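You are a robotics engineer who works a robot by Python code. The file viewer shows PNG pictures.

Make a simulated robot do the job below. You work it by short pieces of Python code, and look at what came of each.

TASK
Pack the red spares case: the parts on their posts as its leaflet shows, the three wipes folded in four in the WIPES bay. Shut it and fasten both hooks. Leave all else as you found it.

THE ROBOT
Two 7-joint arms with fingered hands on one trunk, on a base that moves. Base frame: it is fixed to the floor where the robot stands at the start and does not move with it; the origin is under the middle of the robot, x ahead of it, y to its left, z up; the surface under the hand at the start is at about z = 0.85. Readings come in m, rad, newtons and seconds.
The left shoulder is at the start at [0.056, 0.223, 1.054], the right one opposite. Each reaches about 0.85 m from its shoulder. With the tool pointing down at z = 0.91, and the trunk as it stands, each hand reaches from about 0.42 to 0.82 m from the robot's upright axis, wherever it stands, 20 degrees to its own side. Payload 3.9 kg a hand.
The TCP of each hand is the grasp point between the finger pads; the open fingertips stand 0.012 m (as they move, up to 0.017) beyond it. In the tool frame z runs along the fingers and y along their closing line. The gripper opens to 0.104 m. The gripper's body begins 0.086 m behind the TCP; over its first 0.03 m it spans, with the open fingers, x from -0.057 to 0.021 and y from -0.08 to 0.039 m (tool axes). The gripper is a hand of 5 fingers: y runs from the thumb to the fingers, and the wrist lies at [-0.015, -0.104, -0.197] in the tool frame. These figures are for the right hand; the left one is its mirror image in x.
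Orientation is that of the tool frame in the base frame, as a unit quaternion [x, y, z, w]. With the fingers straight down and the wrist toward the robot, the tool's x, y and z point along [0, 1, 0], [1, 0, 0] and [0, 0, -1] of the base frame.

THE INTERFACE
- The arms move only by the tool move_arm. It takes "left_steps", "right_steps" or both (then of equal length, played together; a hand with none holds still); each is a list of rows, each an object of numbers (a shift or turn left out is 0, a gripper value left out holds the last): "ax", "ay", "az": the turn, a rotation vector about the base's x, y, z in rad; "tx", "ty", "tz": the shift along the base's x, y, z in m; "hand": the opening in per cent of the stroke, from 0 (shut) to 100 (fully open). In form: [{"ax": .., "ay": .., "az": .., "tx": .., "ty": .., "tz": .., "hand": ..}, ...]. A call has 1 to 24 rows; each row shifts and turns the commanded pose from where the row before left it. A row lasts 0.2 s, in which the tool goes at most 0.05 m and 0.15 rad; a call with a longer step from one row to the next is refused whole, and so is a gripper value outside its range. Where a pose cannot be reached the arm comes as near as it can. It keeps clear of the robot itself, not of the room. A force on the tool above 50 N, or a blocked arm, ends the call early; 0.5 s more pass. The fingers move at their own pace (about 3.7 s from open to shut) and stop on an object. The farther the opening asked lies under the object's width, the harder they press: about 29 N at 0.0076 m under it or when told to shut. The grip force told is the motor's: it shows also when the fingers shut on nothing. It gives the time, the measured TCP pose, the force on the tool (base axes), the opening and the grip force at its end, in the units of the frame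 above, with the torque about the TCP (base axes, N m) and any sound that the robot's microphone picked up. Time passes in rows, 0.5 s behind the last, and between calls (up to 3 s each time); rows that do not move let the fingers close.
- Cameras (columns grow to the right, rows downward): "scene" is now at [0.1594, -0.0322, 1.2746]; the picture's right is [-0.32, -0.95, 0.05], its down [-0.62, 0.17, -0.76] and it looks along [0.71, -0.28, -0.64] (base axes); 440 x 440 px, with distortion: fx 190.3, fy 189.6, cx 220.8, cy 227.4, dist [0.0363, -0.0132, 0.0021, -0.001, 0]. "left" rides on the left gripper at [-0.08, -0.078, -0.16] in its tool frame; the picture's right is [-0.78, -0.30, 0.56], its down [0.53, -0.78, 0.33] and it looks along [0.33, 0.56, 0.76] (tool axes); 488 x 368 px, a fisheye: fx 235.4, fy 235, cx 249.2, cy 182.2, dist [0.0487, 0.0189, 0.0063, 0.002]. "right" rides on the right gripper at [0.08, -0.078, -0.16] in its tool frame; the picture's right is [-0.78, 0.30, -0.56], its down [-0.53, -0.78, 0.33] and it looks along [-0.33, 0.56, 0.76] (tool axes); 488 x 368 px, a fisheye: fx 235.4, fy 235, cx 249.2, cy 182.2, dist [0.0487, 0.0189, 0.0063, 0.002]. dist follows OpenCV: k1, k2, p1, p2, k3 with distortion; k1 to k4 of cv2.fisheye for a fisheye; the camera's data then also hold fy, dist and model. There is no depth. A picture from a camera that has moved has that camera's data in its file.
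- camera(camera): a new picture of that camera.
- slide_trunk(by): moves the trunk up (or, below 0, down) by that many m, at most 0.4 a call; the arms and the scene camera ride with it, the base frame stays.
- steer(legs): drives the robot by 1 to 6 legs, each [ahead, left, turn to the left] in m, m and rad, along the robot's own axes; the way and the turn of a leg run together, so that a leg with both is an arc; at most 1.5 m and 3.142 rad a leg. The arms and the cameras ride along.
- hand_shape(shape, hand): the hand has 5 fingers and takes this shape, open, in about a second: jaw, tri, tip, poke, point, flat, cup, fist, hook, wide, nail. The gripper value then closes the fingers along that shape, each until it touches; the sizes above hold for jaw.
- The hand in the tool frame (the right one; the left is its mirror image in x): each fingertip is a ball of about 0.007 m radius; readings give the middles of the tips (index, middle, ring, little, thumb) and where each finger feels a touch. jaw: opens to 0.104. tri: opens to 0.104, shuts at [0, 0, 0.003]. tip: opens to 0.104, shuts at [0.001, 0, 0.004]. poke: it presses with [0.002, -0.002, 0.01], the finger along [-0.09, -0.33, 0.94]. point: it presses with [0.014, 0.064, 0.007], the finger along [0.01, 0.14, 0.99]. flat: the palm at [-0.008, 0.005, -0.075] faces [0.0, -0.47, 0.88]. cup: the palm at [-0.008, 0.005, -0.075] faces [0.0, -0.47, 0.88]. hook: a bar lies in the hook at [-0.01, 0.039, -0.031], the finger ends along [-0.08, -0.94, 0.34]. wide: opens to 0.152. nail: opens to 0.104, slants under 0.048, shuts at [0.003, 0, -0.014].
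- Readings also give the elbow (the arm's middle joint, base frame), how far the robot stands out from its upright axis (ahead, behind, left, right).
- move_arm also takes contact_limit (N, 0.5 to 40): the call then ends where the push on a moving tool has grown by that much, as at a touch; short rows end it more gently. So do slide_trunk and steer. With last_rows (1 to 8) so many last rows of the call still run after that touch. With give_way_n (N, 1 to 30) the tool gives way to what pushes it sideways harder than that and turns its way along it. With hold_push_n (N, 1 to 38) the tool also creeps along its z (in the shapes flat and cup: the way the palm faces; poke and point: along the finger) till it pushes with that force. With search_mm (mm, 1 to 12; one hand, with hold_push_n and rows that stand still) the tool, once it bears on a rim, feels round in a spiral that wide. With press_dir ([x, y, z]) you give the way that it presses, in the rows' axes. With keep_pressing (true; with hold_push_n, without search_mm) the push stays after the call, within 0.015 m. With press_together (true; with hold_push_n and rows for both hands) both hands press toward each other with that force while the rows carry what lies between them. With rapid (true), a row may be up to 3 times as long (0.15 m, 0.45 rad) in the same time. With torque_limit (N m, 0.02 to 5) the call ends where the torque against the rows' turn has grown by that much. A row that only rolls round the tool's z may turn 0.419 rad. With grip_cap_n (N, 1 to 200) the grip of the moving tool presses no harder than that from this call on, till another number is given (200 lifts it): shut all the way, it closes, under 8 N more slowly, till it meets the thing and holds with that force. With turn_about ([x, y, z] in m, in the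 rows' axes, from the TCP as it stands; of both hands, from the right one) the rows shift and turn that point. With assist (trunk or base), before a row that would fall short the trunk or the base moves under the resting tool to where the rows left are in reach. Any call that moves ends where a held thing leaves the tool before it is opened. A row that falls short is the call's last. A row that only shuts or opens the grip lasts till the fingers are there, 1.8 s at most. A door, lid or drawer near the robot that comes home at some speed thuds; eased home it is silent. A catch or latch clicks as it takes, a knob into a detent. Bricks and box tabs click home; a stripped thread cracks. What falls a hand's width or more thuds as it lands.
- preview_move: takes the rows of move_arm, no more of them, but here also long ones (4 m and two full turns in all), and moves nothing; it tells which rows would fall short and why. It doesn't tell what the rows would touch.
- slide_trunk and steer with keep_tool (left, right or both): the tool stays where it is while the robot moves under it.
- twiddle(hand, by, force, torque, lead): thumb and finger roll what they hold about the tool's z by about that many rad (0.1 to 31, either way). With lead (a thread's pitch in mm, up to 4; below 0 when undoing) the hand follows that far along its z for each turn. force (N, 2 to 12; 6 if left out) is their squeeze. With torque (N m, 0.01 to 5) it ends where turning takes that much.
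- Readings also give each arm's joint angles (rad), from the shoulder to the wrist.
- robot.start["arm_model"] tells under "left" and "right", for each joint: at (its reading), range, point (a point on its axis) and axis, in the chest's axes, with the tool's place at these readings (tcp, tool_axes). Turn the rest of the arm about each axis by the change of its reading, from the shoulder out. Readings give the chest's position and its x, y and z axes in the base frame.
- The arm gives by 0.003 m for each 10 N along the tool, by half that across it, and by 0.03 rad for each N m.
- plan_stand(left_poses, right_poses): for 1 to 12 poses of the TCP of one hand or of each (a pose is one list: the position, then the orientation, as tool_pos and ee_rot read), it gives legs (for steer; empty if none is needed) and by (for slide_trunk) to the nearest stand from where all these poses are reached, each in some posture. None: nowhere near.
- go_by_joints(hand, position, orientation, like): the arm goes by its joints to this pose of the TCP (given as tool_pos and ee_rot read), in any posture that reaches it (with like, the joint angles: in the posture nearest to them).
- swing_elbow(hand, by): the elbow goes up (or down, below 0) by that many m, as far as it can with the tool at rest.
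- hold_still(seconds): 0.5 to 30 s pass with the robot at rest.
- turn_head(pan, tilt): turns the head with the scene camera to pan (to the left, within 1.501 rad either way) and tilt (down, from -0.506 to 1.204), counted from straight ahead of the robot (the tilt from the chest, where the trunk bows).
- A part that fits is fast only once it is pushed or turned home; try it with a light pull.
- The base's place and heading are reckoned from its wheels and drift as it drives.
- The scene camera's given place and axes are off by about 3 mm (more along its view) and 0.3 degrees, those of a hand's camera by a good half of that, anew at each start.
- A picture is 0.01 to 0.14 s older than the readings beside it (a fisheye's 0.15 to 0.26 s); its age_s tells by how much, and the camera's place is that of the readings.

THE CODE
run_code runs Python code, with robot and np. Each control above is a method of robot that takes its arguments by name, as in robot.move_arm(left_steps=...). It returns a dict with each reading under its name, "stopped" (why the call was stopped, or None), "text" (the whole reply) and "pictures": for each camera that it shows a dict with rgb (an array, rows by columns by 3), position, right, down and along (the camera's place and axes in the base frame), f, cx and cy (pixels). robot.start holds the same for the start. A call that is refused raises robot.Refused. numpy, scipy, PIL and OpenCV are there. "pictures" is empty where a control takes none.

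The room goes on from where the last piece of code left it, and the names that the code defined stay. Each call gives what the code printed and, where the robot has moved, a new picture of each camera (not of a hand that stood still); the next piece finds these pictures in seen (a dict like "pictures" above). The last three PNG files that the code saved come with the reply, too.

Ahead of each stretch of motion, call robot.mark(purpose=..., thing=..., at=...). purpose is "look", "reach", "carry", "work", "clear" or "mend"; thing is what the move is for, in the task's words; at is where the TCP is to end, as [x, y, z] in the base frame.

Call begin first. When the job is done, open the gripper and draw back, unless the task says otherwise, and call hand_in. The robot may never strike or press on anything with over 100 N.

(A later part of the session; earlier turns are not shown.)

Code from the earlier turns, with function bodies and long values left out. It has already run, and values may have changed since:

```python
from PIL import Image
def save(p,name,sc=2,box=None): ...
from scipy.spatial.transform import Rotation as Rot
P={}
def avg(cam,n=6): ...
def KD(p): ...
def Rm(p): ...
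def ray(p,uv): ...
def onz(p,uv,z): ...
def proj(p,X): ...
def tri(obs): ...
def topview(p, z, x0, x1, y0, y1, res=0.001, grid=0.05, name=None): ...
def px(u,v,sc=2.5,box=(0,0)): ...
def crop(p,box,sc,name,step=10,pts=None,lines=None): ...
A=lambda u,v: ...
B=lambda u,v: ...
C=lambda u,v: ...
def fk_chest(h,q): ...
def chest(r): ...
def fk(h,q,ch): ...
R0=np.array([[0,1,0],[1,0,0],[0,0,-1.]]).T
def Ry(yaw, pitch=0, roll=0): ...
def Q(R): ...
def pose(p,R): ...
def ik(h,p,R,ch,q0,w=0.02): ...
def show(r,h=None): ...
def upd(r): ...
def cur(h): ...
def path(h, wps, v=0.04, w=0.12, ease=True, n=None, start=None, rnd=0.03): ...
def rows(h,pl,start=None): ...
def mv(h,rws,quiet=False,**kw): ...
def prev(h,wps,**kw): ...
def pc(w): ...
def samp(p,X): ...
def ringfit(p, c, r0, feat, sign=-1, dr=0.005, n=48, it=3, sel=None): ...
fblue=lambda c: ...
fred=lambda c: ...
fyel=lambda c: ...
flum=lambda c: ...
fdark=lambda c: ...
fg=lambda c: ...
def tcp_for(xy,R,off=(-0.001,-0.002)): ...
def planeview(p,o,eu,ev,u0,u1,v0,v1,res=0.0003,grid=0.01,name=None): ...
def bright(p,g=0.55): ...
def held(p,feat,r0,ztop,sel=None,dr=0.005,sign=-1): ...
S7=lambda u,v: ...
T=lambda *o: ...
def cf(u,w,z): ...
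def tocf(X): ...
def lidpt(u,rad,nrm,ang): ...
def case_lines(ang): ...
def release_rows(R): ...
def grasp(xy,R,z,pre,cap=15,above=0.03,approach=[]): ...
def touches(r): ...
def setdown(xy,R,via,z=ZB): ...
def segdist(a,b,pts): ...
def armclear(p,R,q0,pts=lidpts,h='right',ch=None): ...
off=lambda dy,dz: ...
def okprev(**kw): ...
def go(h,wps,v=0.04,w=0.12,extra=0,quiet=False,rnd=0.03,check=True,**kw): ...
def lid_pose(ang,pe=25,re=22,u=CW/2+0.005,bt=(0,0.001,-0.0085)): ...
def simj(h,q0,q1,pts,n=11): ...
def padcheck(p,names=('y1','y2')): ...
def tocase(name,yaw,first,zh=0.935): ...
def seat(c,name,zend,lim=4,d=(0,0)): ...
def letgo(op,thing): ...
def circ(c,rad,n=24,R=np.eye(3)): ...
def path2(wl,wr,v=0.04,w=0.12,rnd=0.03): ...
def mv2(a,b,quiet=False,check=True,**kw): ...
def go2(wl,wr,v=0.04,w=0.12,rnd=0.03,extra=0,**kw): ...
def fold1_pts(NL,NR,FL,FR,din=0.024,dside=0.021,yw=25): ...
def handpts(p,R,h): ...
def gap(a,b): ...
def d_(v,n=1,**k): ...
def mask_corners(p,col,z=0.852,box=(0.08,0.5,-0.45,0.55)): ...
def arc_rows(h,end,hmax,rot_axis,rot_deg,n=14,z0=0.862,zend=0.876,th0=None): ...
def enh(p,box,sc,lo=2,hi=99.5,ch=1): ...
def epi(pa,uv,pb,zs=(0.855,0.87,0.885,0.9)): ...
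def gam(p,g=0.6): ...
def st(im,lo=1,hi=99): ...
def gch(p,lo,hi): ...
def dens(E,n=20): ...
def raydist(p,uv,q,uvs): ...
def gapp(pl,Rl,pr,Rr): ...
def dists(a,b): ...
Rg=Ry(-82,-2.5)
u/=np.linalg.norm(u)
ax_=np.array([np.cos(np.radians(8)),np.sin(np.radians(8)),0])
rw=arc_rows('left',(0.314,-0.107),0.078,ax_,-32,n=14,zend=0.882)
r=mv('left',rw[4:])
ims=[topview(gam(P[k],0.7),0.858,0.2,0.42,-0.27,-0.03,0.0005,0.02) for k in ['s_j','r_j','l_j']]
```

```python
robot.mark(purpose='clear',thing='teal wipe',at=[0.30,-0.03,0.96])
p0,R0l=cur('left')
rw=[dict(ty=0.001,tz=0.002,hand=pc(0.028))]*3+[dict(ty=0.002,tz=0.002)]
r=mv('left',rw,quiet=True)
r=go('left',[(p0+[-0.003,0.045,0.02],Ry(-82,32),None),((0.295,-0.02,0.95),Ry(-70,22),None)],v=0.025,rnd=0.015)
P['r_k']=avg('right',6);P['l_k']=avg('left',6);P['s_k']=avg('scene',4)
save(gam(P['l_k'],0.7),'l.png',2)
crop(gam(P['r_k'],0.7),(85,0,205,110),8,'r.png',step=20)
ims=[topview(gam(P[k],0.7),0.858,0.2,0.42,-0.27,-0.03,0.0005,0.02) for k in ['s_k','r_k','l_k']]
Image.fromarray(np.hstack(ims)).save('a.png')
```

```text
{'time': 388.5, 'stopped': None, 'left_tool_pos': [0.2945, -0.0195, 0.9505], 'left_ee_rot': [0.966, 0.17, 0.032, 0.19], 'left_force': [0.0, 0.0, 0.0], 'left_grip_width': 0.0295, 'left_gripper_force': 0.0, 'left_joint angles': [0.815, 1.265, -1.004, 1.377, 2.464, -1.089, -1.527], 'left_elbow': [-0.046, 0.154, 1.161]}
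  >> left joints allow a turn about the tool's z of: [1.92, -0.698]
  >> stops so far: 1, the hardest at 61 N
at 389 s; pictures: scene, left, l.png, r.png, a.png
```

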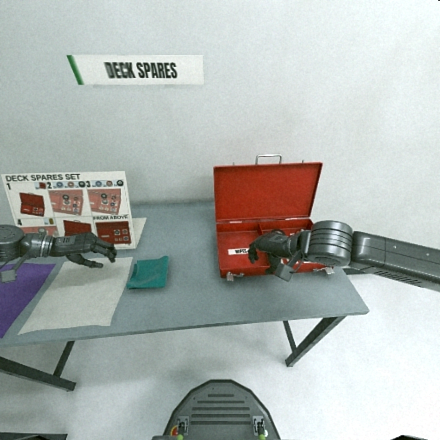

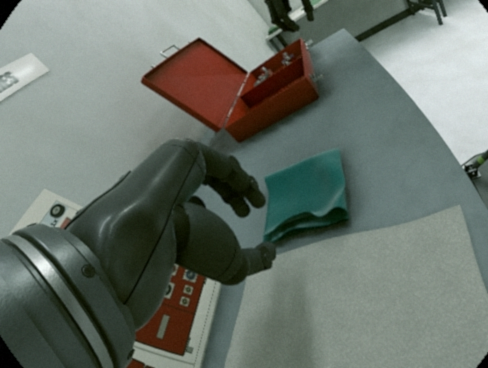

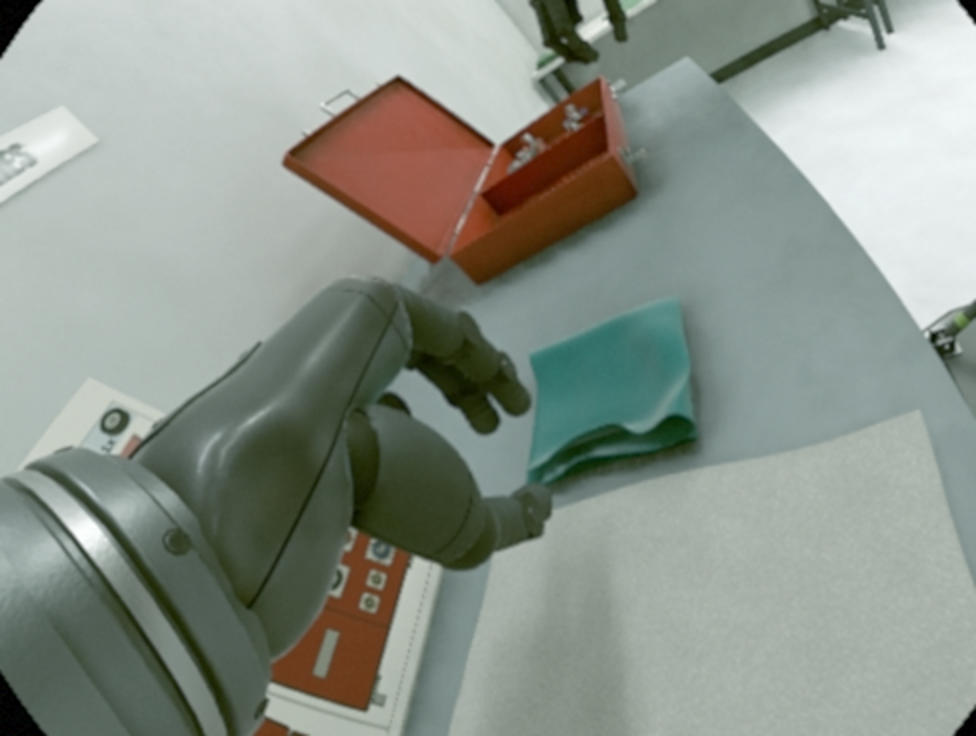

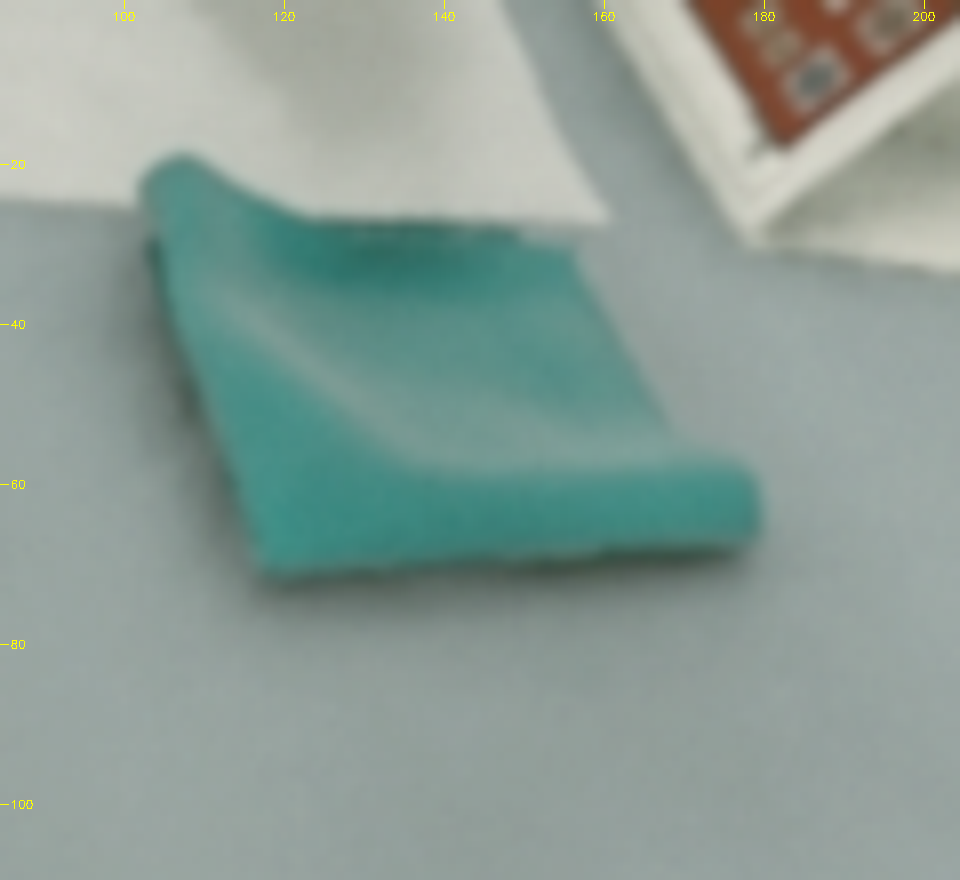

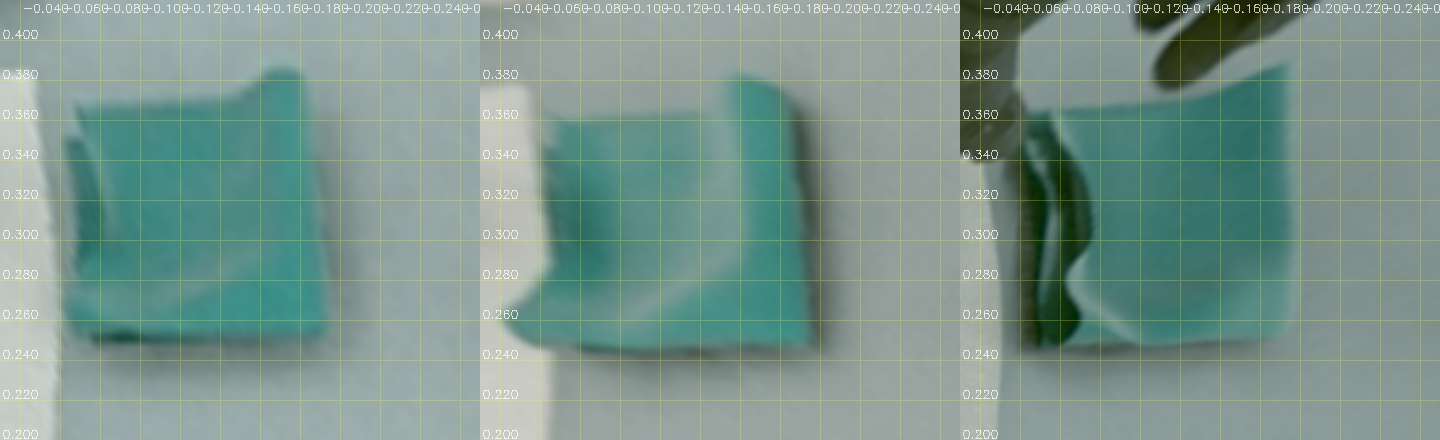

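```python
crop(gam(P['l_k'],0.6),(250,140,360,250),9,'l.png',step=10)
print(P['l_k']['position'])
```

```text
[0.1739 0.0782 1.0692]
at 389 s; pictures: l.png
```

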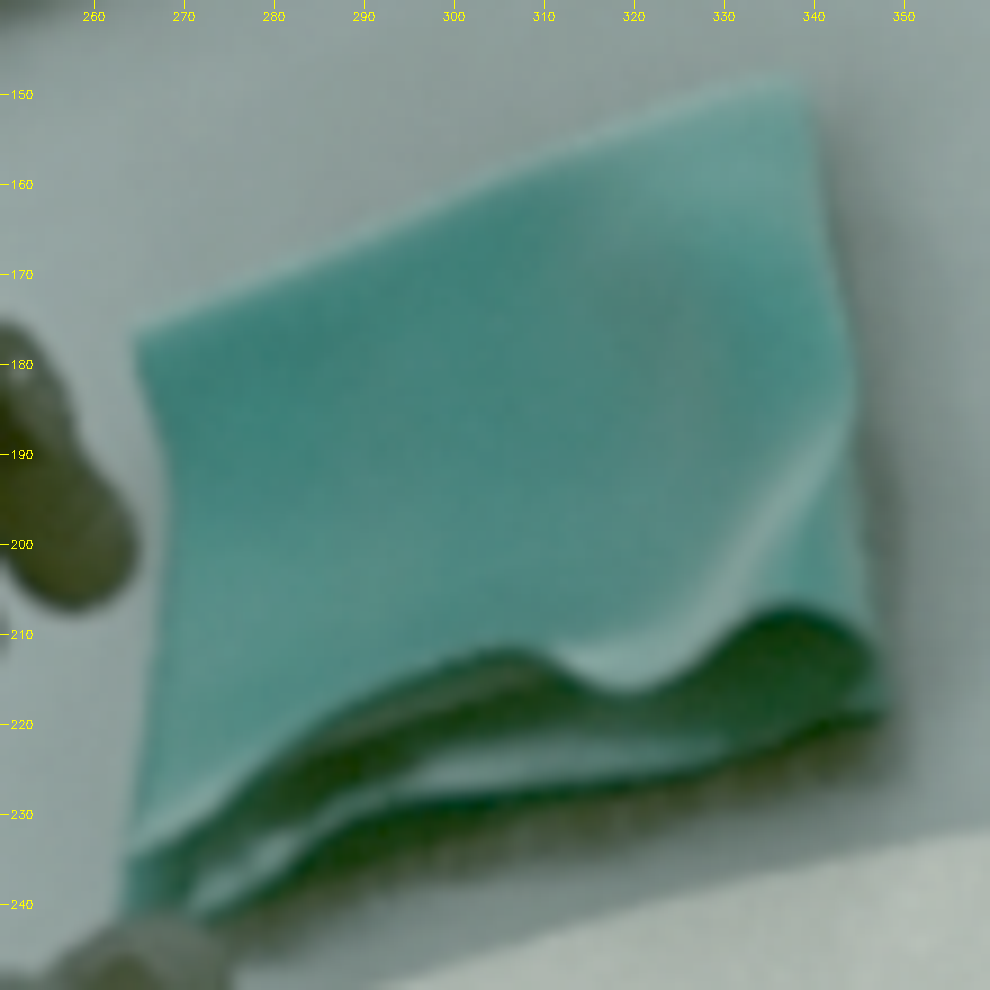

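```python
print(onz(P['l_k'],np.array([(300,235),(330,228.5),(300,228),(300,212)]),0.852).round(4), onz(P['l_k'],np.array([(310,243),(350,234)]),0.852).round(4))
robot.mark(purpose='reach',thing='teal wipe',at=[0.312,-0.092,0.865])
Rg=Ry(-85,6);u=Rg[:,1].copy();u[2]=0;u/=np.linalg.norm(u)
r=go('left',[((0.309,-0.088,0.915),Ry(-84,8),pc(0.039)),((0.310,-0.091,0.868),Rg,None)],v=0.028,rnd=0.015,quiet=True)
rw=[{'tx':0}]*4+d_(u*0.0165,6,hand=0)+[{'hand':0}]*2
r=mv('left',rw,hold_push_n=3.5,grip_cap_n=15)
print(r['left_fingertips'])
P['r_l']=avg('right',6);P['l_l']=avg('left',6)
crop(gam(P['l_l'],0.7),(180,100,380,300),5,'l.png',step=20)
crop(gam(P['r_l'],0.7),(85,0,205,110),8,'r.png',step=20)
```

```text
[[ 0.3107 -0.0666  0.852 ]
 [ 0.2707 -0.0665  0.852 ]
 [ 0.3117 -0.077   0.852 ]
 [ 0.314  -0.1023  0.852 ]] [[ 0.2958 -0.0527  0.852 ]
 [ 0.2469 -0.0536  0.852 ]]
{'time': 393.3, 'stopped': None, 'left_tool_pos': [0.3117, -0.1086, 0.8653], 'left_ee_rot': [0.998, 0.043, 0.002, 0.052], 'left_force': [-1.0, 0.3, 4.5], 'left_grip_width': 0.0, 'left_gripper_force': 15.0, 'left_joint angles': [0.97, 0.962, -1.197, 1.33, 2.03, -1.112, -1.386], 'left_elbow': [0.033, 0.103, 1.121]}
  >> left joints allow a turn about the tool's z of: [1.92, -0.698]
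  >> stops so far: 1, the hardest at 61 N
[[-0.0083, 0.0002, 0.0039], [0.0101, 0.0009, 0.0035], [0.0249, -0.0075, -0.0578], [0.0353, -0.0077, -0.0638], [0.001, -0.0131, 0.0046]]
at 394 s; pictures: scene, left, l.png, r.png
```

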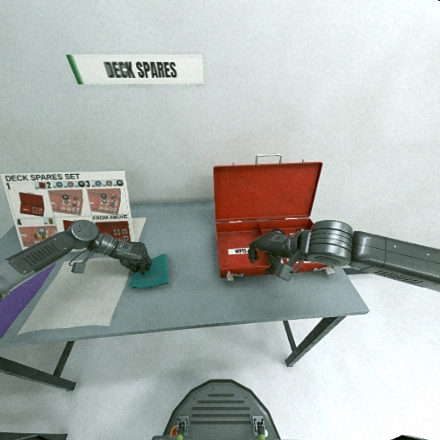

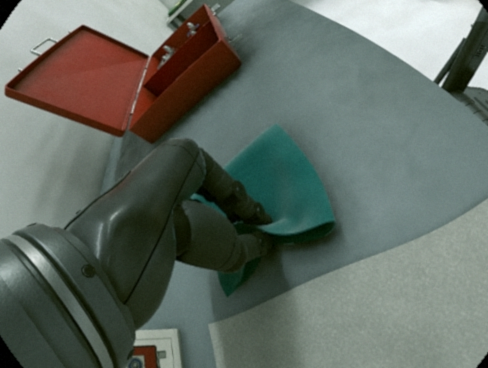

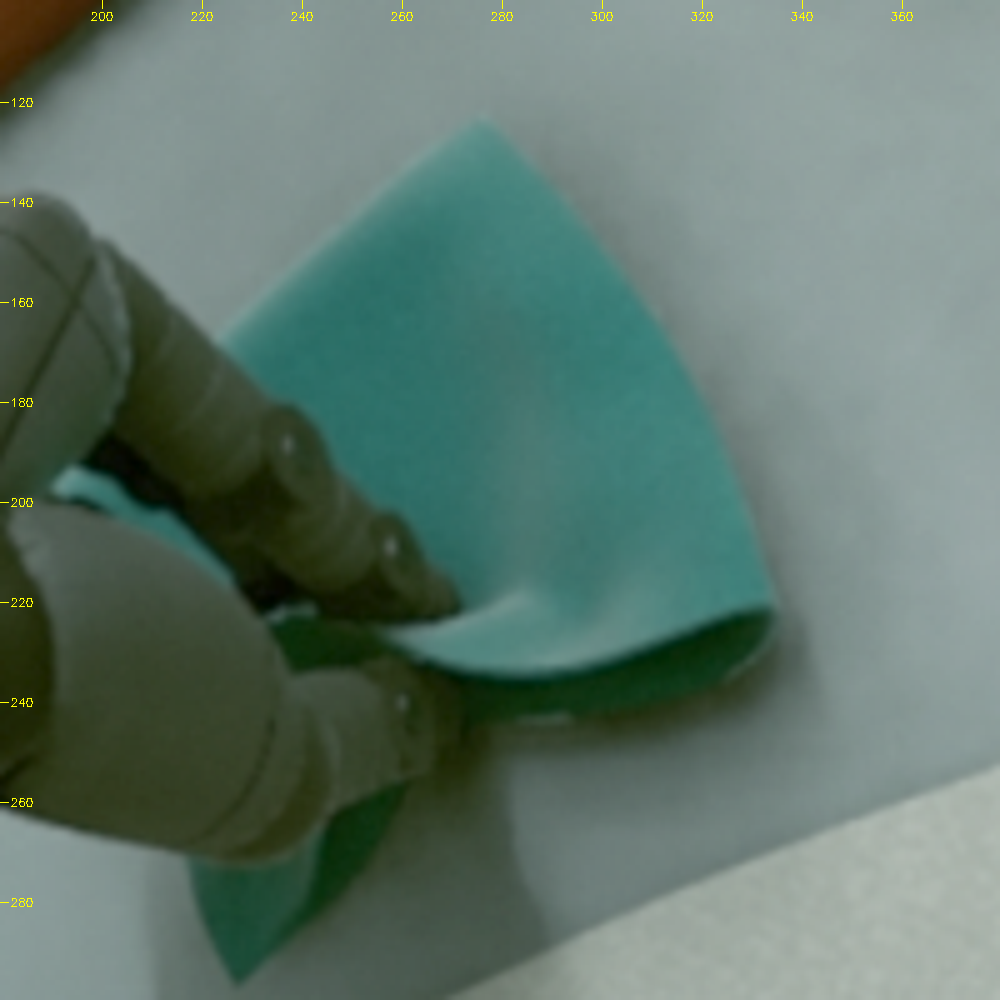

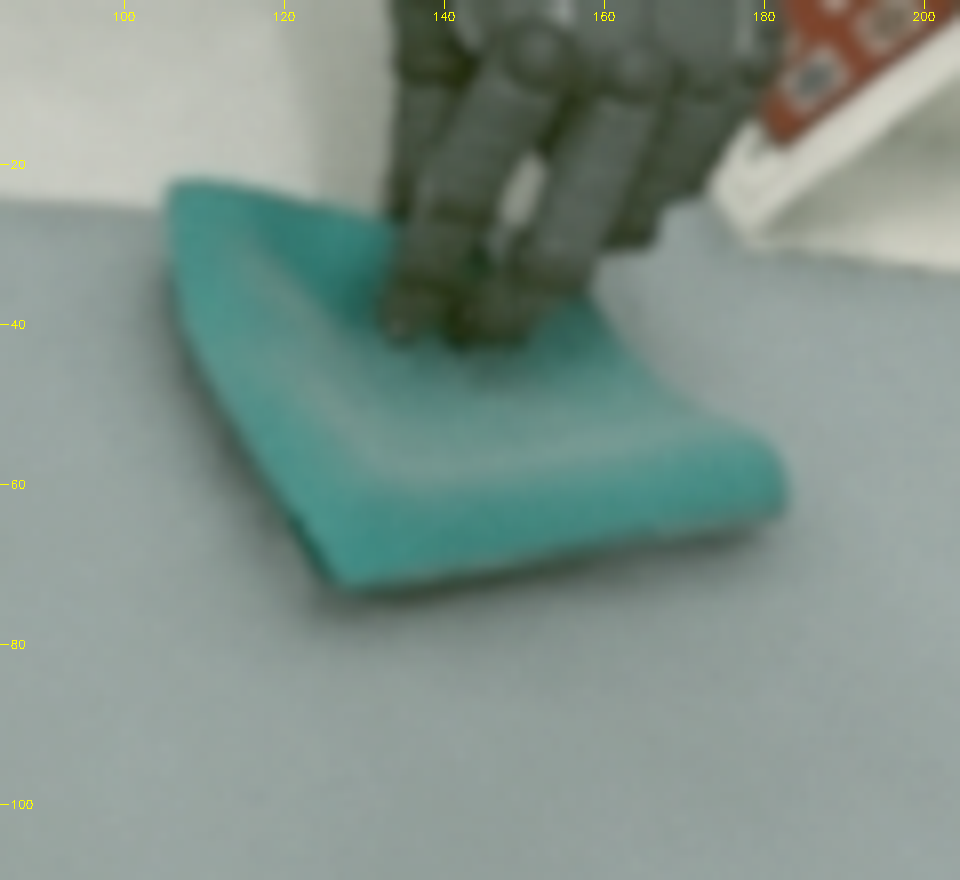

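```python
robot.mark(purpose='carry',thing='teal wipe',at=[0.32,-0.2,0.99])
wl=[((0.313,-0.12,0.91),Ry(-85,3),None),((0.32,-0.19,0.99),Ry(-85,-3),None)]
wr=[((0.19,-0.62,1.0),Ry(42,8),None)]
a,b=path2(wl,wr,v=0.028,w=0.12)
g=gap(a,b);assert g.min()>0.01
r=mv2(a,b);print(r['left_fingertips'])
P['r_m']=avg('right',6);P['l_m']=avg('left',6);P['s_m']=avg('scene',4)
save(gam(P['l_m'],0.7),'l.png',2)
save(gam(P['r_m'],0.7),'r.png',2)
crop(gam(P['s_m'],0.7),(120,200,300,300),5.5,'s.png',step=20)
```

```text
{'time': 396.2, 'stopped': None, 'left_tool_pos': [0.3196, -0.1896, 0.9887], 'left_ee_rot': [0.999, 0.044, -0.002, -0.027], 'left_force': [0.1, 0.3, -0.3], 'left_grip_width': 0.0, 'left_gripper_force': 15.5, 'left_joint angles': [1.279, 0.869, -1.253, 1.567, 1.813, -1.246, -0.852], 'left_elbow': [0.08, 0.081, 1.171], 'right_tool_pos': [0.1899, -0.6201, 0.9996], 'right_ee_rot': [0.407, 0.911, 0.064, 0.029], 'right_force': [0.2, -0.8, -0.1], 'right_grip_width': 0.0342, 'right_gripper_force': 0.1, 'right_joint angles': [1.206, 1.487, -1.381, 2.321, 1.326, -0.675, 0.134], 'right_elbow': [-0.119, -0.923, 1.218]}
  >> left joints allow a turn about the tool's z of: [2.269, -3.491]
  >> right joints allow a turn about the tool's z of: [0.698, -3.491]
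  >> stops so far: 1, the hardest at 61 N
[[-0.0084, -0.0002, 0.0032], [0.0081, 0.0023, 0.0054], [0.0254, -0.0041, -0.0647], [0.0371, -0.0063, -0.0702], [0.0, -0.0131, 0.0041]]
at 397 s; pictures: scene, right, left, l.png, r.png, s.png
```

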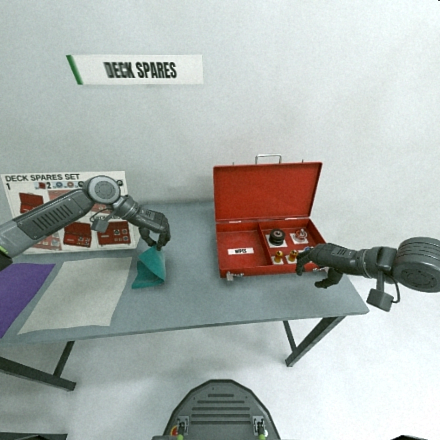

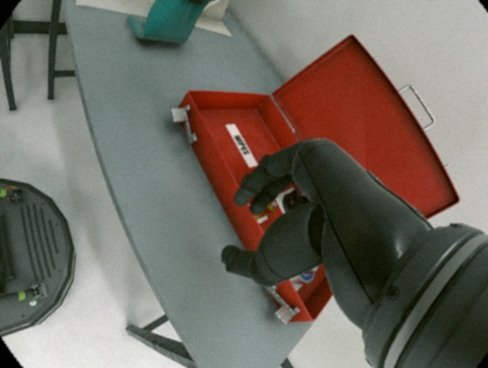

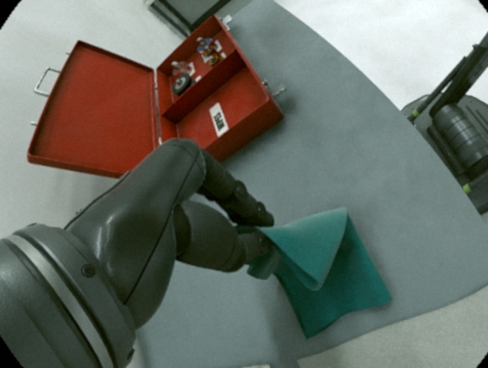

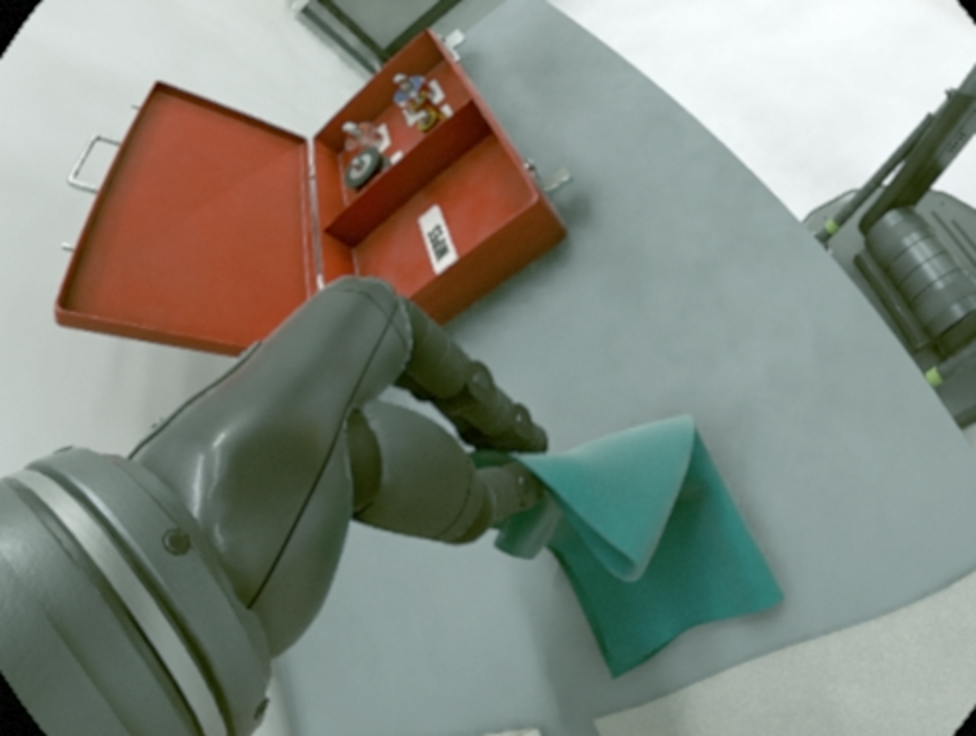

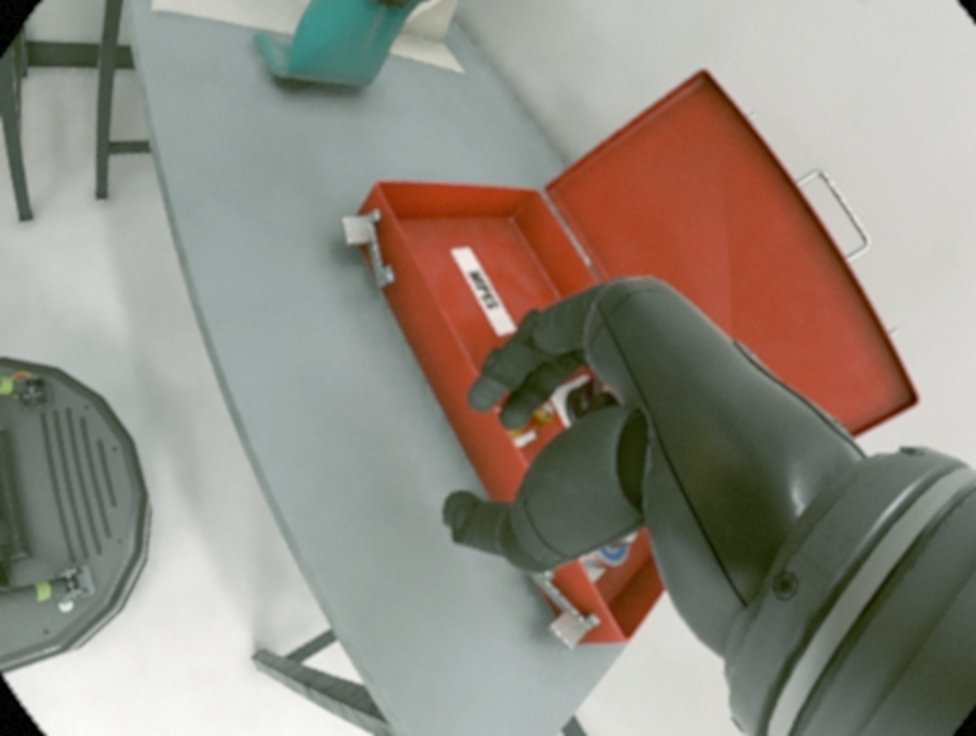

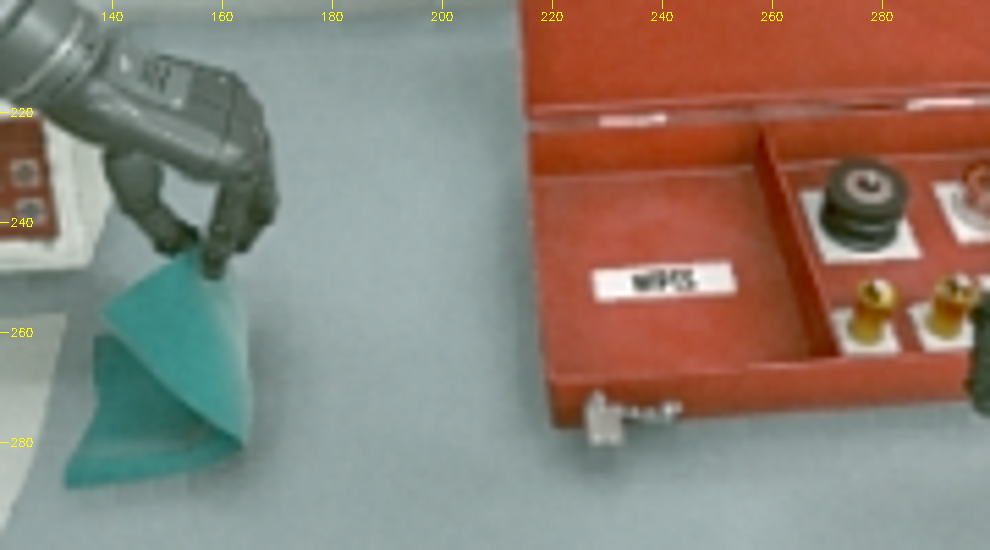

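```python
print(onz(P['l_m'],np.array([(307,338),(391,300),(345,313)]),0.854).round(4))
print(tri([(P['l_m'],(346,208)),(P['s_m'],(164,280.5))]))
print(tri([(P['l_m'],(317,290)),(P['s_m'],(138,257))]))
print(tri([(P['l_m'],(391,300)),(P['s_m'],(132,288))]))
print(tri([(P['l_m'],(307,338)),(P['s_m'],(137.5,261))]))
crop(gam(P['l_m'],0.7),(220,190,410,350),5,'l.png',step=20)
```

```text
[[ 0.3625 -0.0674  0.854 ]
 [ 0.2498 -0.0814  0.854 ]
 [ 0.3057 -0.085   0.854 ]]
(array([ 0.2553, -0.1973,  0.8888]), [array([-1.5, -0.5]), array([-0.4,  0.4])])
(array([ 0.2942, -0.1255,  0.9667]), [array([-1.2, -0.5]), array([-0.3,  0.2])])
(array([ 0.2512, -0.084 ,  0.8554]), [array([-2. , -1.5]), array([-0.9,  0.4])])
(array([ 0.3653, -0.0683,  0.8512]), [array([-1.5, -0.8]), array([-0.5,  0.4])])
at 397 s; pictures: l.png
```

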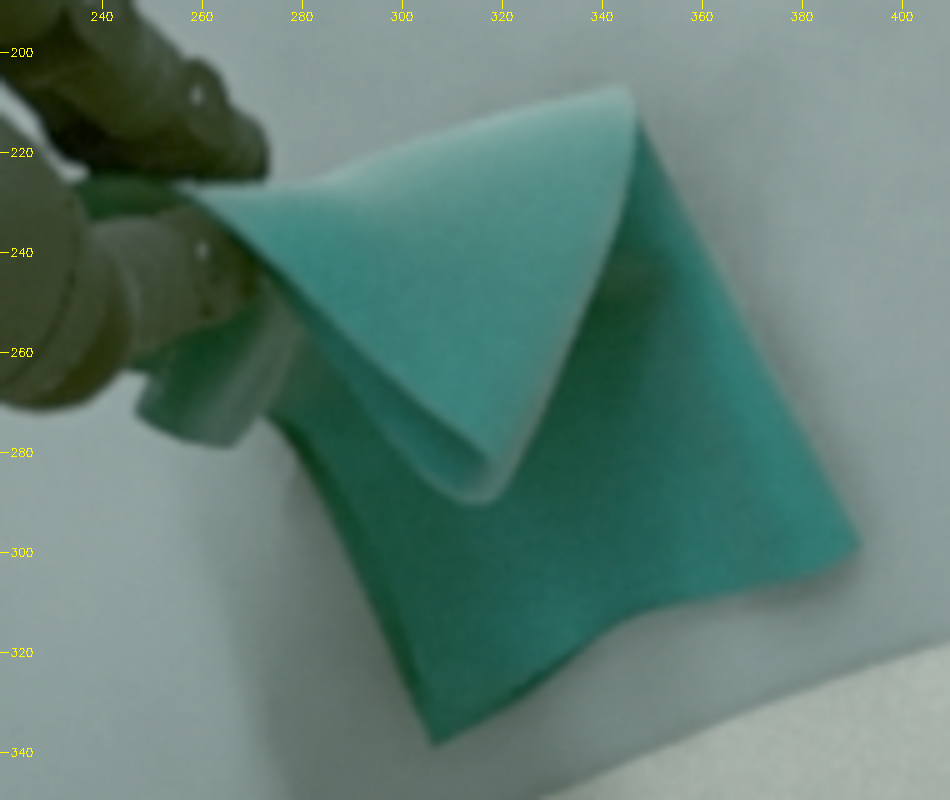

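```python
robot.mark(purpose='mend',thing='teal wipe',at=[0.311,-0.103,0.874])
r=go('left',[((0.316,-0.15,0.945),Ry(-85,2),None),((0.312,-0.112,0.895),Ry(-85,8),None),((0.311,-0.103,0.874),Ry(-85,10),None)],v=0.025,rnd=0.015,quiet=True)
P['l_n']=avg('left',4)
crop(gam(P['l_n'],0.7),(180,100,380,310),4.5,'l.png',step=20)
P['s_n']=avg('scene',4);crop(gam(P['s_n'],0.7),(110,230,200,300),9,'s.png',step=20)
```

```text
at 399 s; pictures: scene, left, l.png, s.png
```

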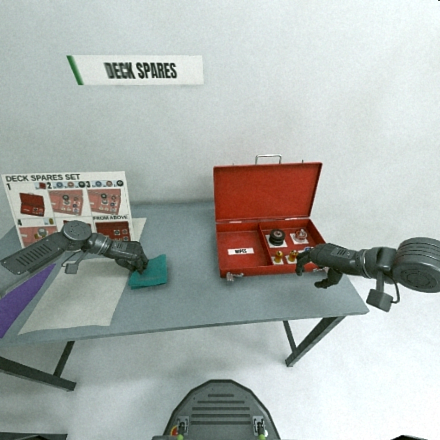

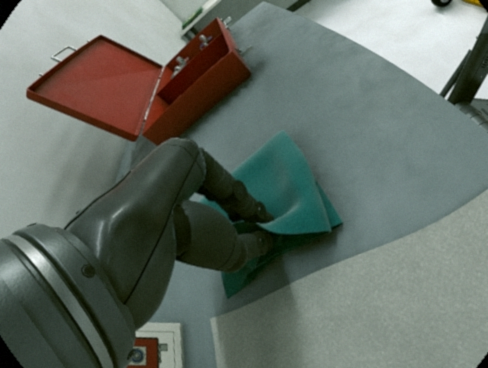

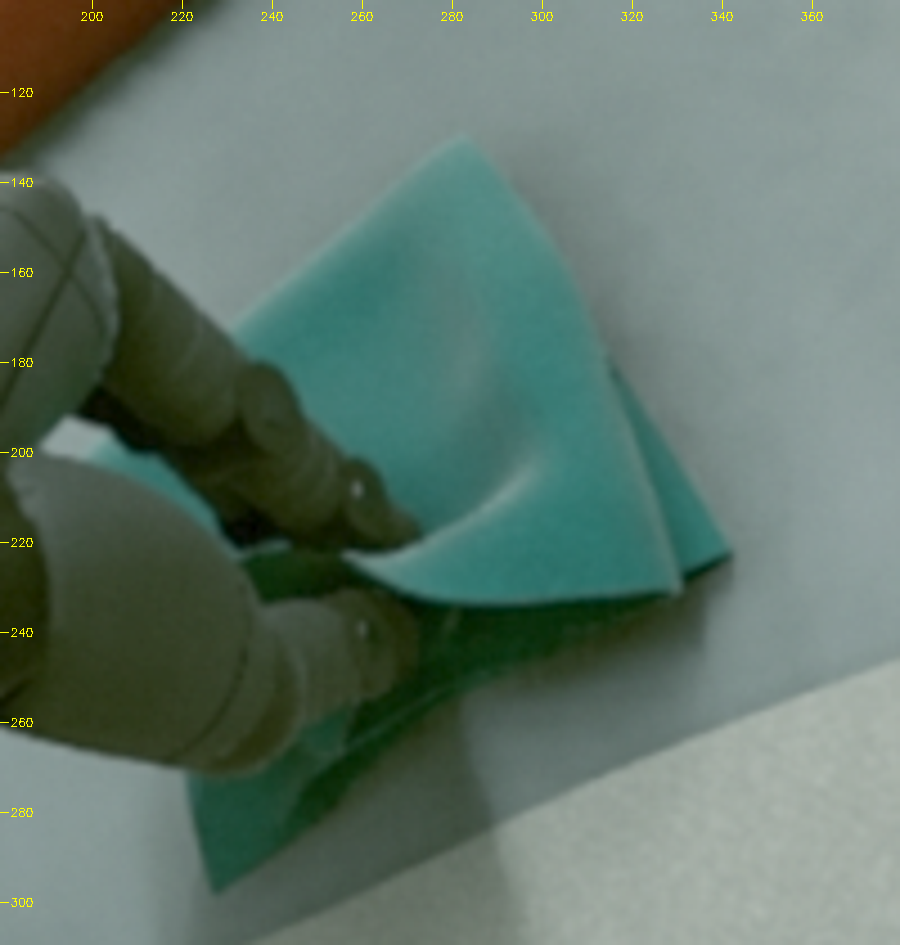

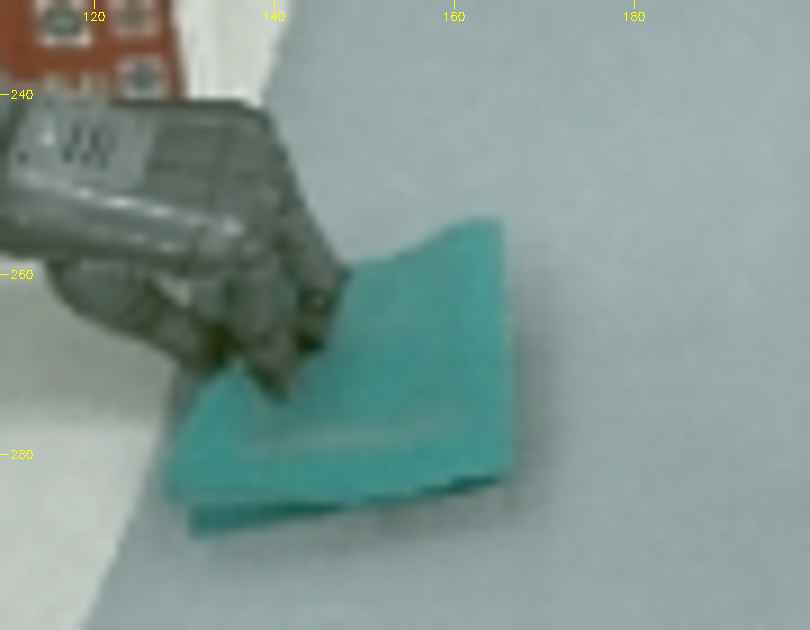

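```python
robot.mark(purpose='reach',thing='teal wipe',at=[0.308,-0.18,0.925])
r=mv('left',[dict(ty=0.0025,tz=0.001,hand=pc(0.046))]*6,quiet=True)
p0,_=cur('left')
r=go('left',[(p0+[0,0.006,0.035],Ry(-85,8),None),((0.308,-0.12,0.935),Ry(-86,3),None),((0.308,-0.175,0.925),Ry(-87,-3),None)],v=0.028,rnd=0.015)
P['l_o']=avg('left',6);P['s_o']=avg('scene',4);P['r_o']=avg('right',4)
save(gam(P['l_o'],0.7),'l.png',2)
ims=[topview(gam(P[k],0.7),0.858,0.2,0.42,-0.27,-0.03,0.0005,0.02) for k in ['s_o','r_o','l_o']]
Image.fromarray(np.hstack(ims)).save('a.png');print(r['left_fingertips'])
```

```text
{'time': 402.6, 'stopped': None, 'left_tool_pos': [0.3087, -0.176, 0.925], 'left_ee_rot': [0.999, 0.025, -0.002, -0.027], 'left_force': [-0.1, 0.3, -0.2], 'left_grip_width': 0.0454, 'left_gripper_force': 0.0, 'left_joint angles': [1.157, 0.89, -1.272, 1.546, 1.796, -1.166, -0.981], 'left_elbow': [0.067, 0.086, 1.146]}
  >> left joints allow a turn about the tool's z of: [2.269, -3.491]
  >> stops so far: 1, the hardest at 61 N
[[-0.0084, 0.0304, 0.0038], [0.0086, 0.0309, 0.0045], [0.0252, -0.0066, -0.055], [0.0369, -0.0084, -0.0614], [0.0, -0.0303, 0.0035]]
at 403 s; pictures: scene, left, l.png, a.png
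```

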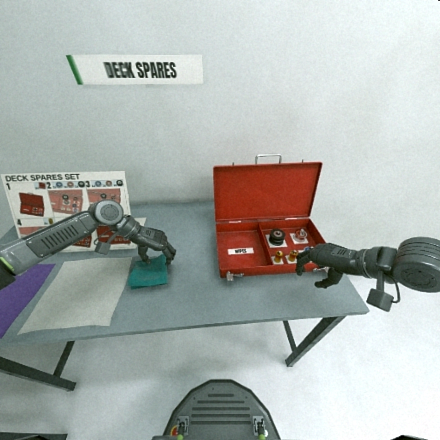

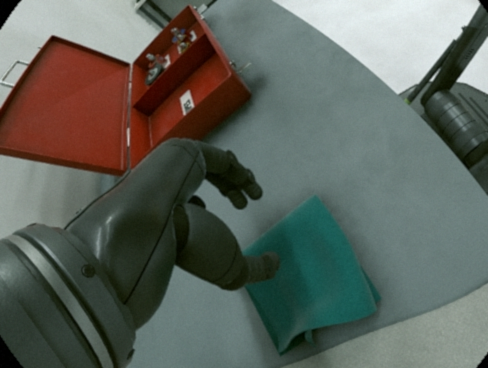

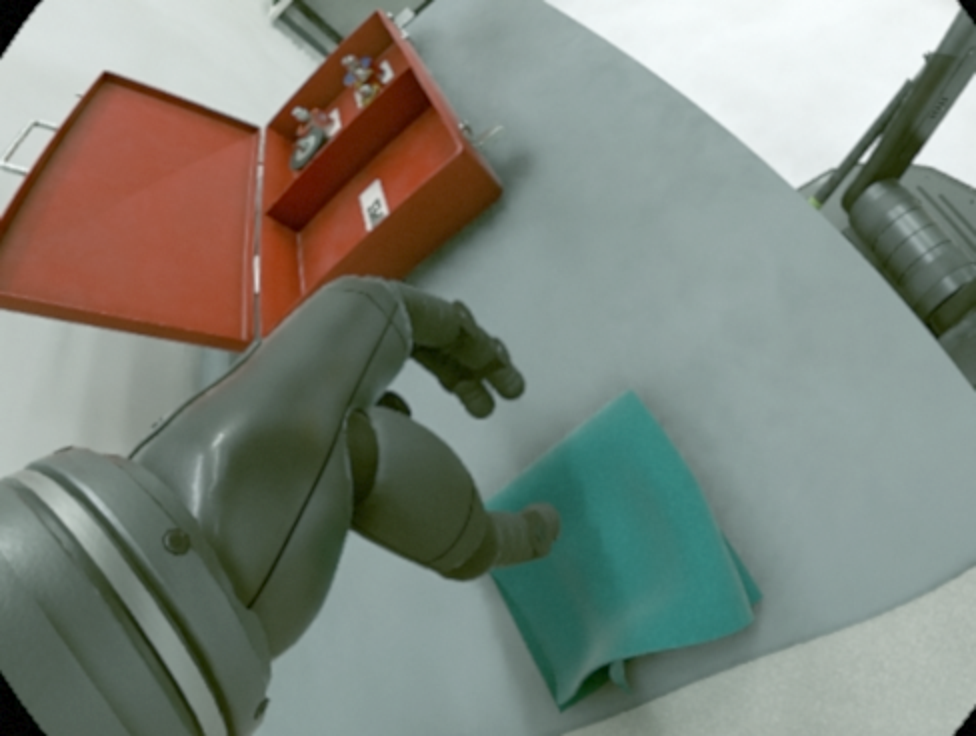

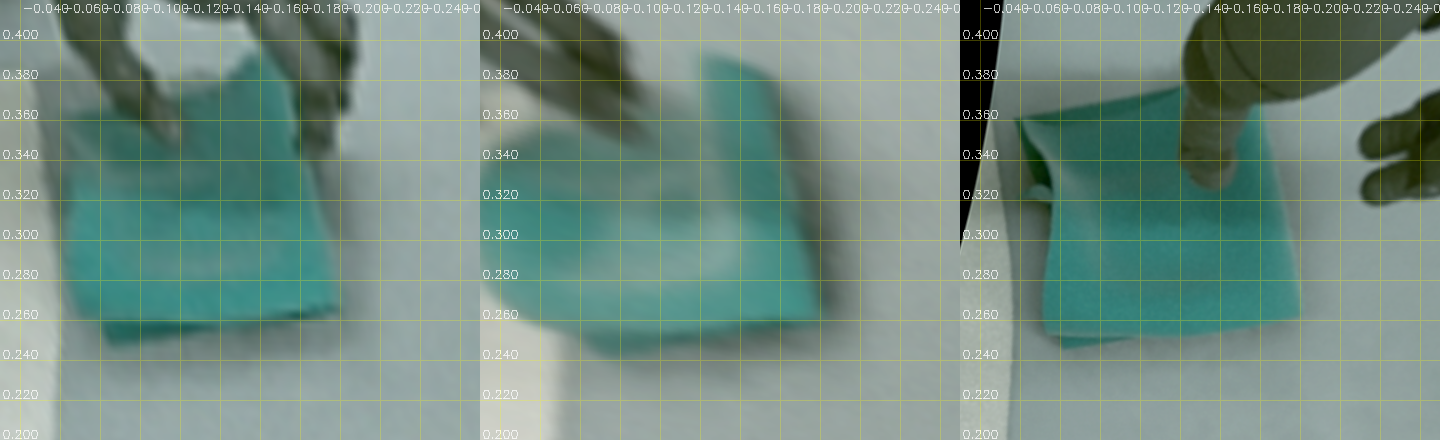

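```python
P['l_o']=avg('left',14)
crop(gam(P['l_o'],0.55),(255,285,345,368),11,'l.png',step=10)
crop(gam(P['r_o'],0.7),(110,0,220,70),9,'r.png',step=10)
crop(gam(P['s_o'],0.7),(115,240,185,300),13,'s.png',step=10)
```

```text
at 403 s; pictures: l.png, r.png, s.png
```

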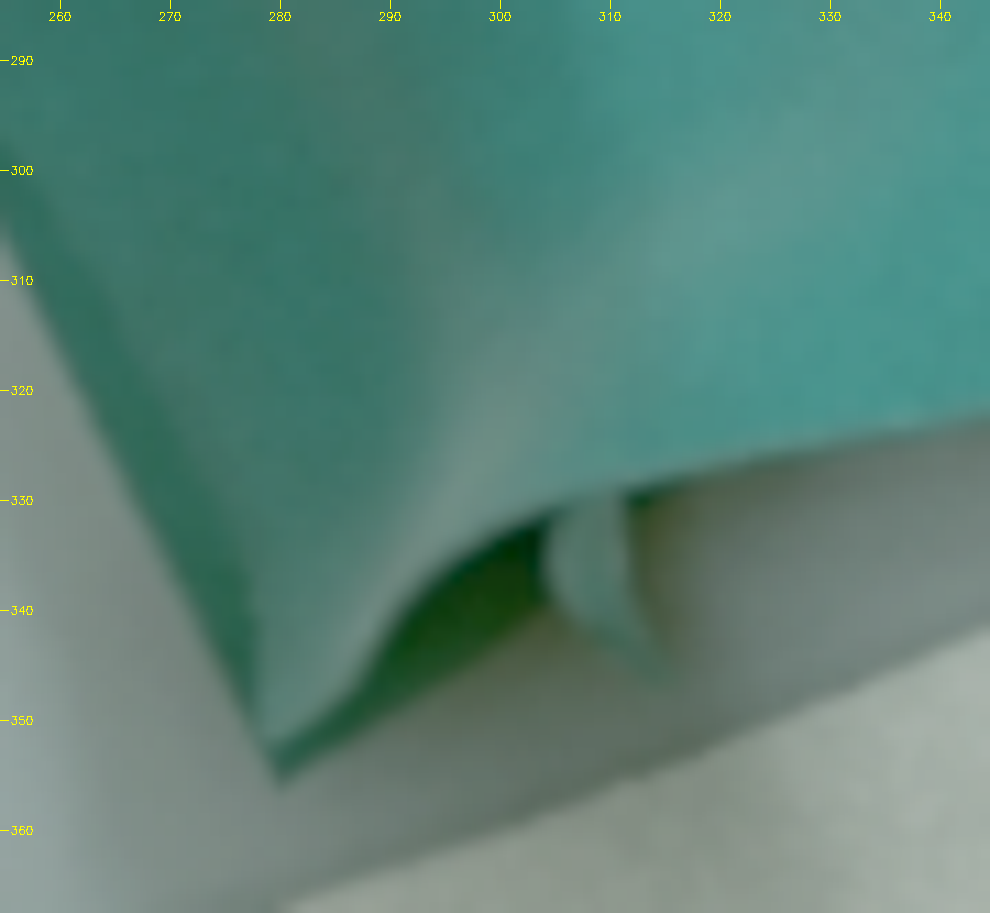

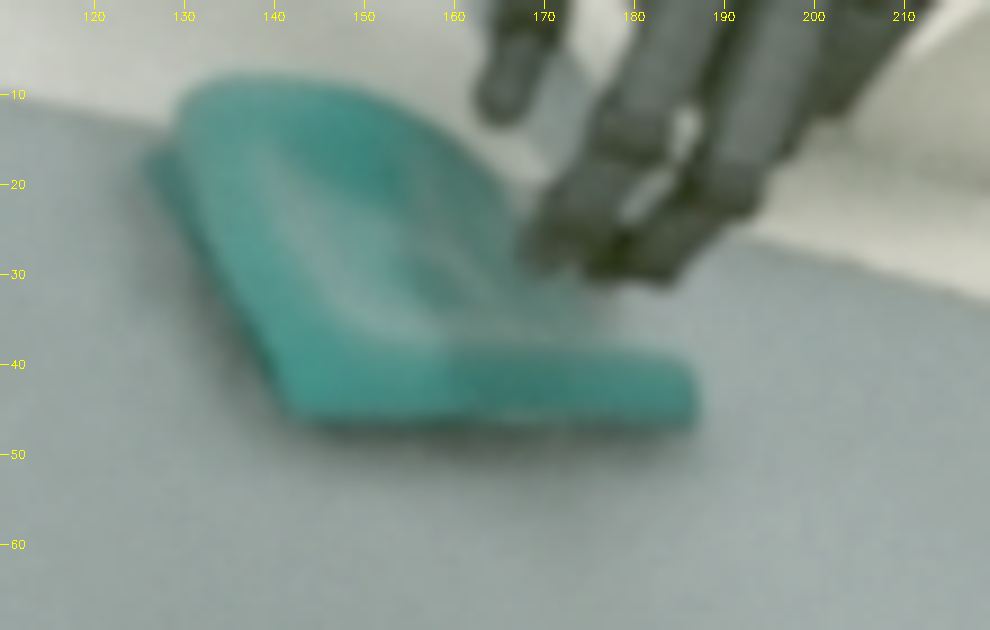

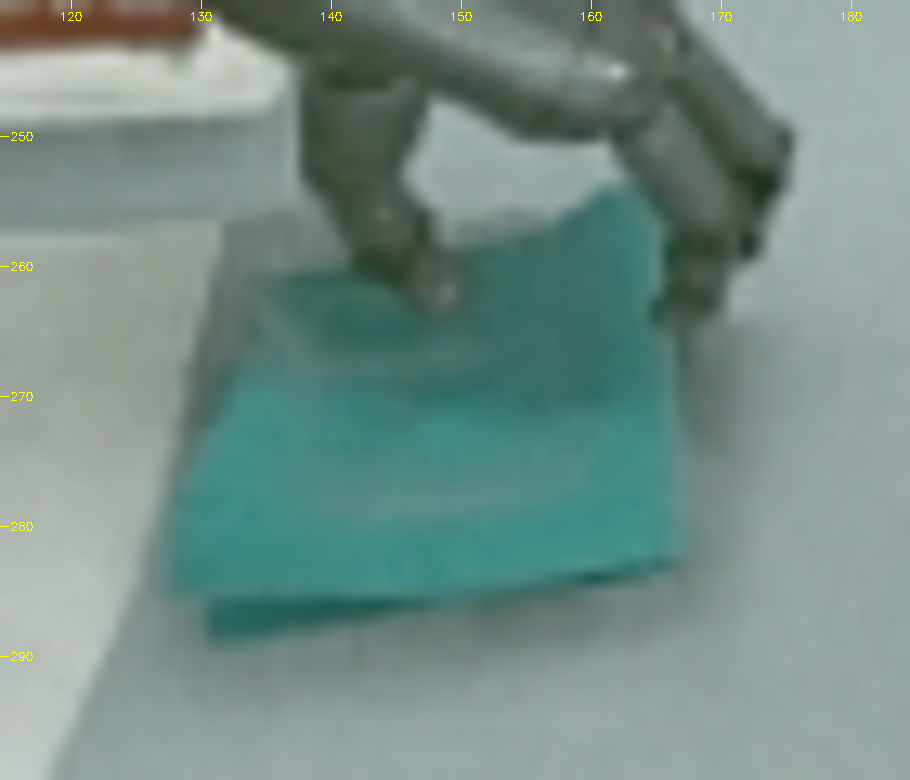

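```python
def slide_pinch(h,Rg,travel,pusher='fingers',drot=5,n=6,push=3.5,cap=15):
    # the outer digit slides in on the table while the inner one stays on the cloth
    u=Rg[:,1].copy();u[2]=0;u/=np.linalg.norm(u);s=-1 if pusher=='fingers' else 1
    ax=np.cross([0,0,-1],u)*np.radians(drot)*s/n
    rw=[{'tx':0}]*4+[dict(tx=float(s*u[0]*travel/n),ty=float(s*u[1]*travel/n),ax=float(ax[0]),ay=float(ax[1]),hand=0) for _ in range(n)]+[{'hand':0}]*2
    return mv(h,rw,hold_push_n=push,grip_cap_n=cap,quiet=True)
robot.mark(purpose='reach',thing='teal wipe',at=[0.302,-0.174,0.864])
Rg=Ry(-81,-3.5)
r=go('left',[((0.302,-0.1745,0.895),Rg,pc(0.040)),((0.302,-0.1745,0.8655),Rg,None)],v=0.022,rnd=0.015,quiet=True)
r=slide_pinch('left',Rg,0.017);show(r,'left');print(r['left_fingertips'])
P['l_p']=avg('left',4);P['r_p']=avg('right',4)
crop(gam(P['l_p'],0.7),(190,150,400,368),4.5,'l.png',step=20)
crop(gam(P['r_p'],0.7),(110,0,220,70),9,'r.png',step=10)
print(Rot.from_matrix(cur('left')[1]@R0.T).as_euler('ZYX',degrees=True))
```

```text
{'time': 407.5, 'stopped': None, 'left_tool_pos': [0.2995, -0.158, 0.8647], 'left_ee_rot': [0.994, 0.078, -0.006, -0.074], 'left_force': [0.0, 0.2, 3.7], 'left_grip_width': 0.0, 'left_gripper_force': 14.8, 'left_joint angles': [1.072, 0.897, -1.321, 1.553, 1.641, -1.065, -0.873], 'left_elbow': [0.057, 0.088, 1.129]}
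  >> left joints allow a turn about the tool's z of: [2.443, -3.316]
  >> stops so far: 1, the hardest at 61 N
[[-0.0091, 0.0038, 0.0042], [0.0068, 0.0051, 0.005], [0.0252, -0.0066, -0.055], [0.036, -0.0076, -0.0618], [0.0003, -0.0145, 0.0037]]
[-81.028    8.517   -0.0223]
at 408 s; pictures: scene, left, l.png, r.png
```

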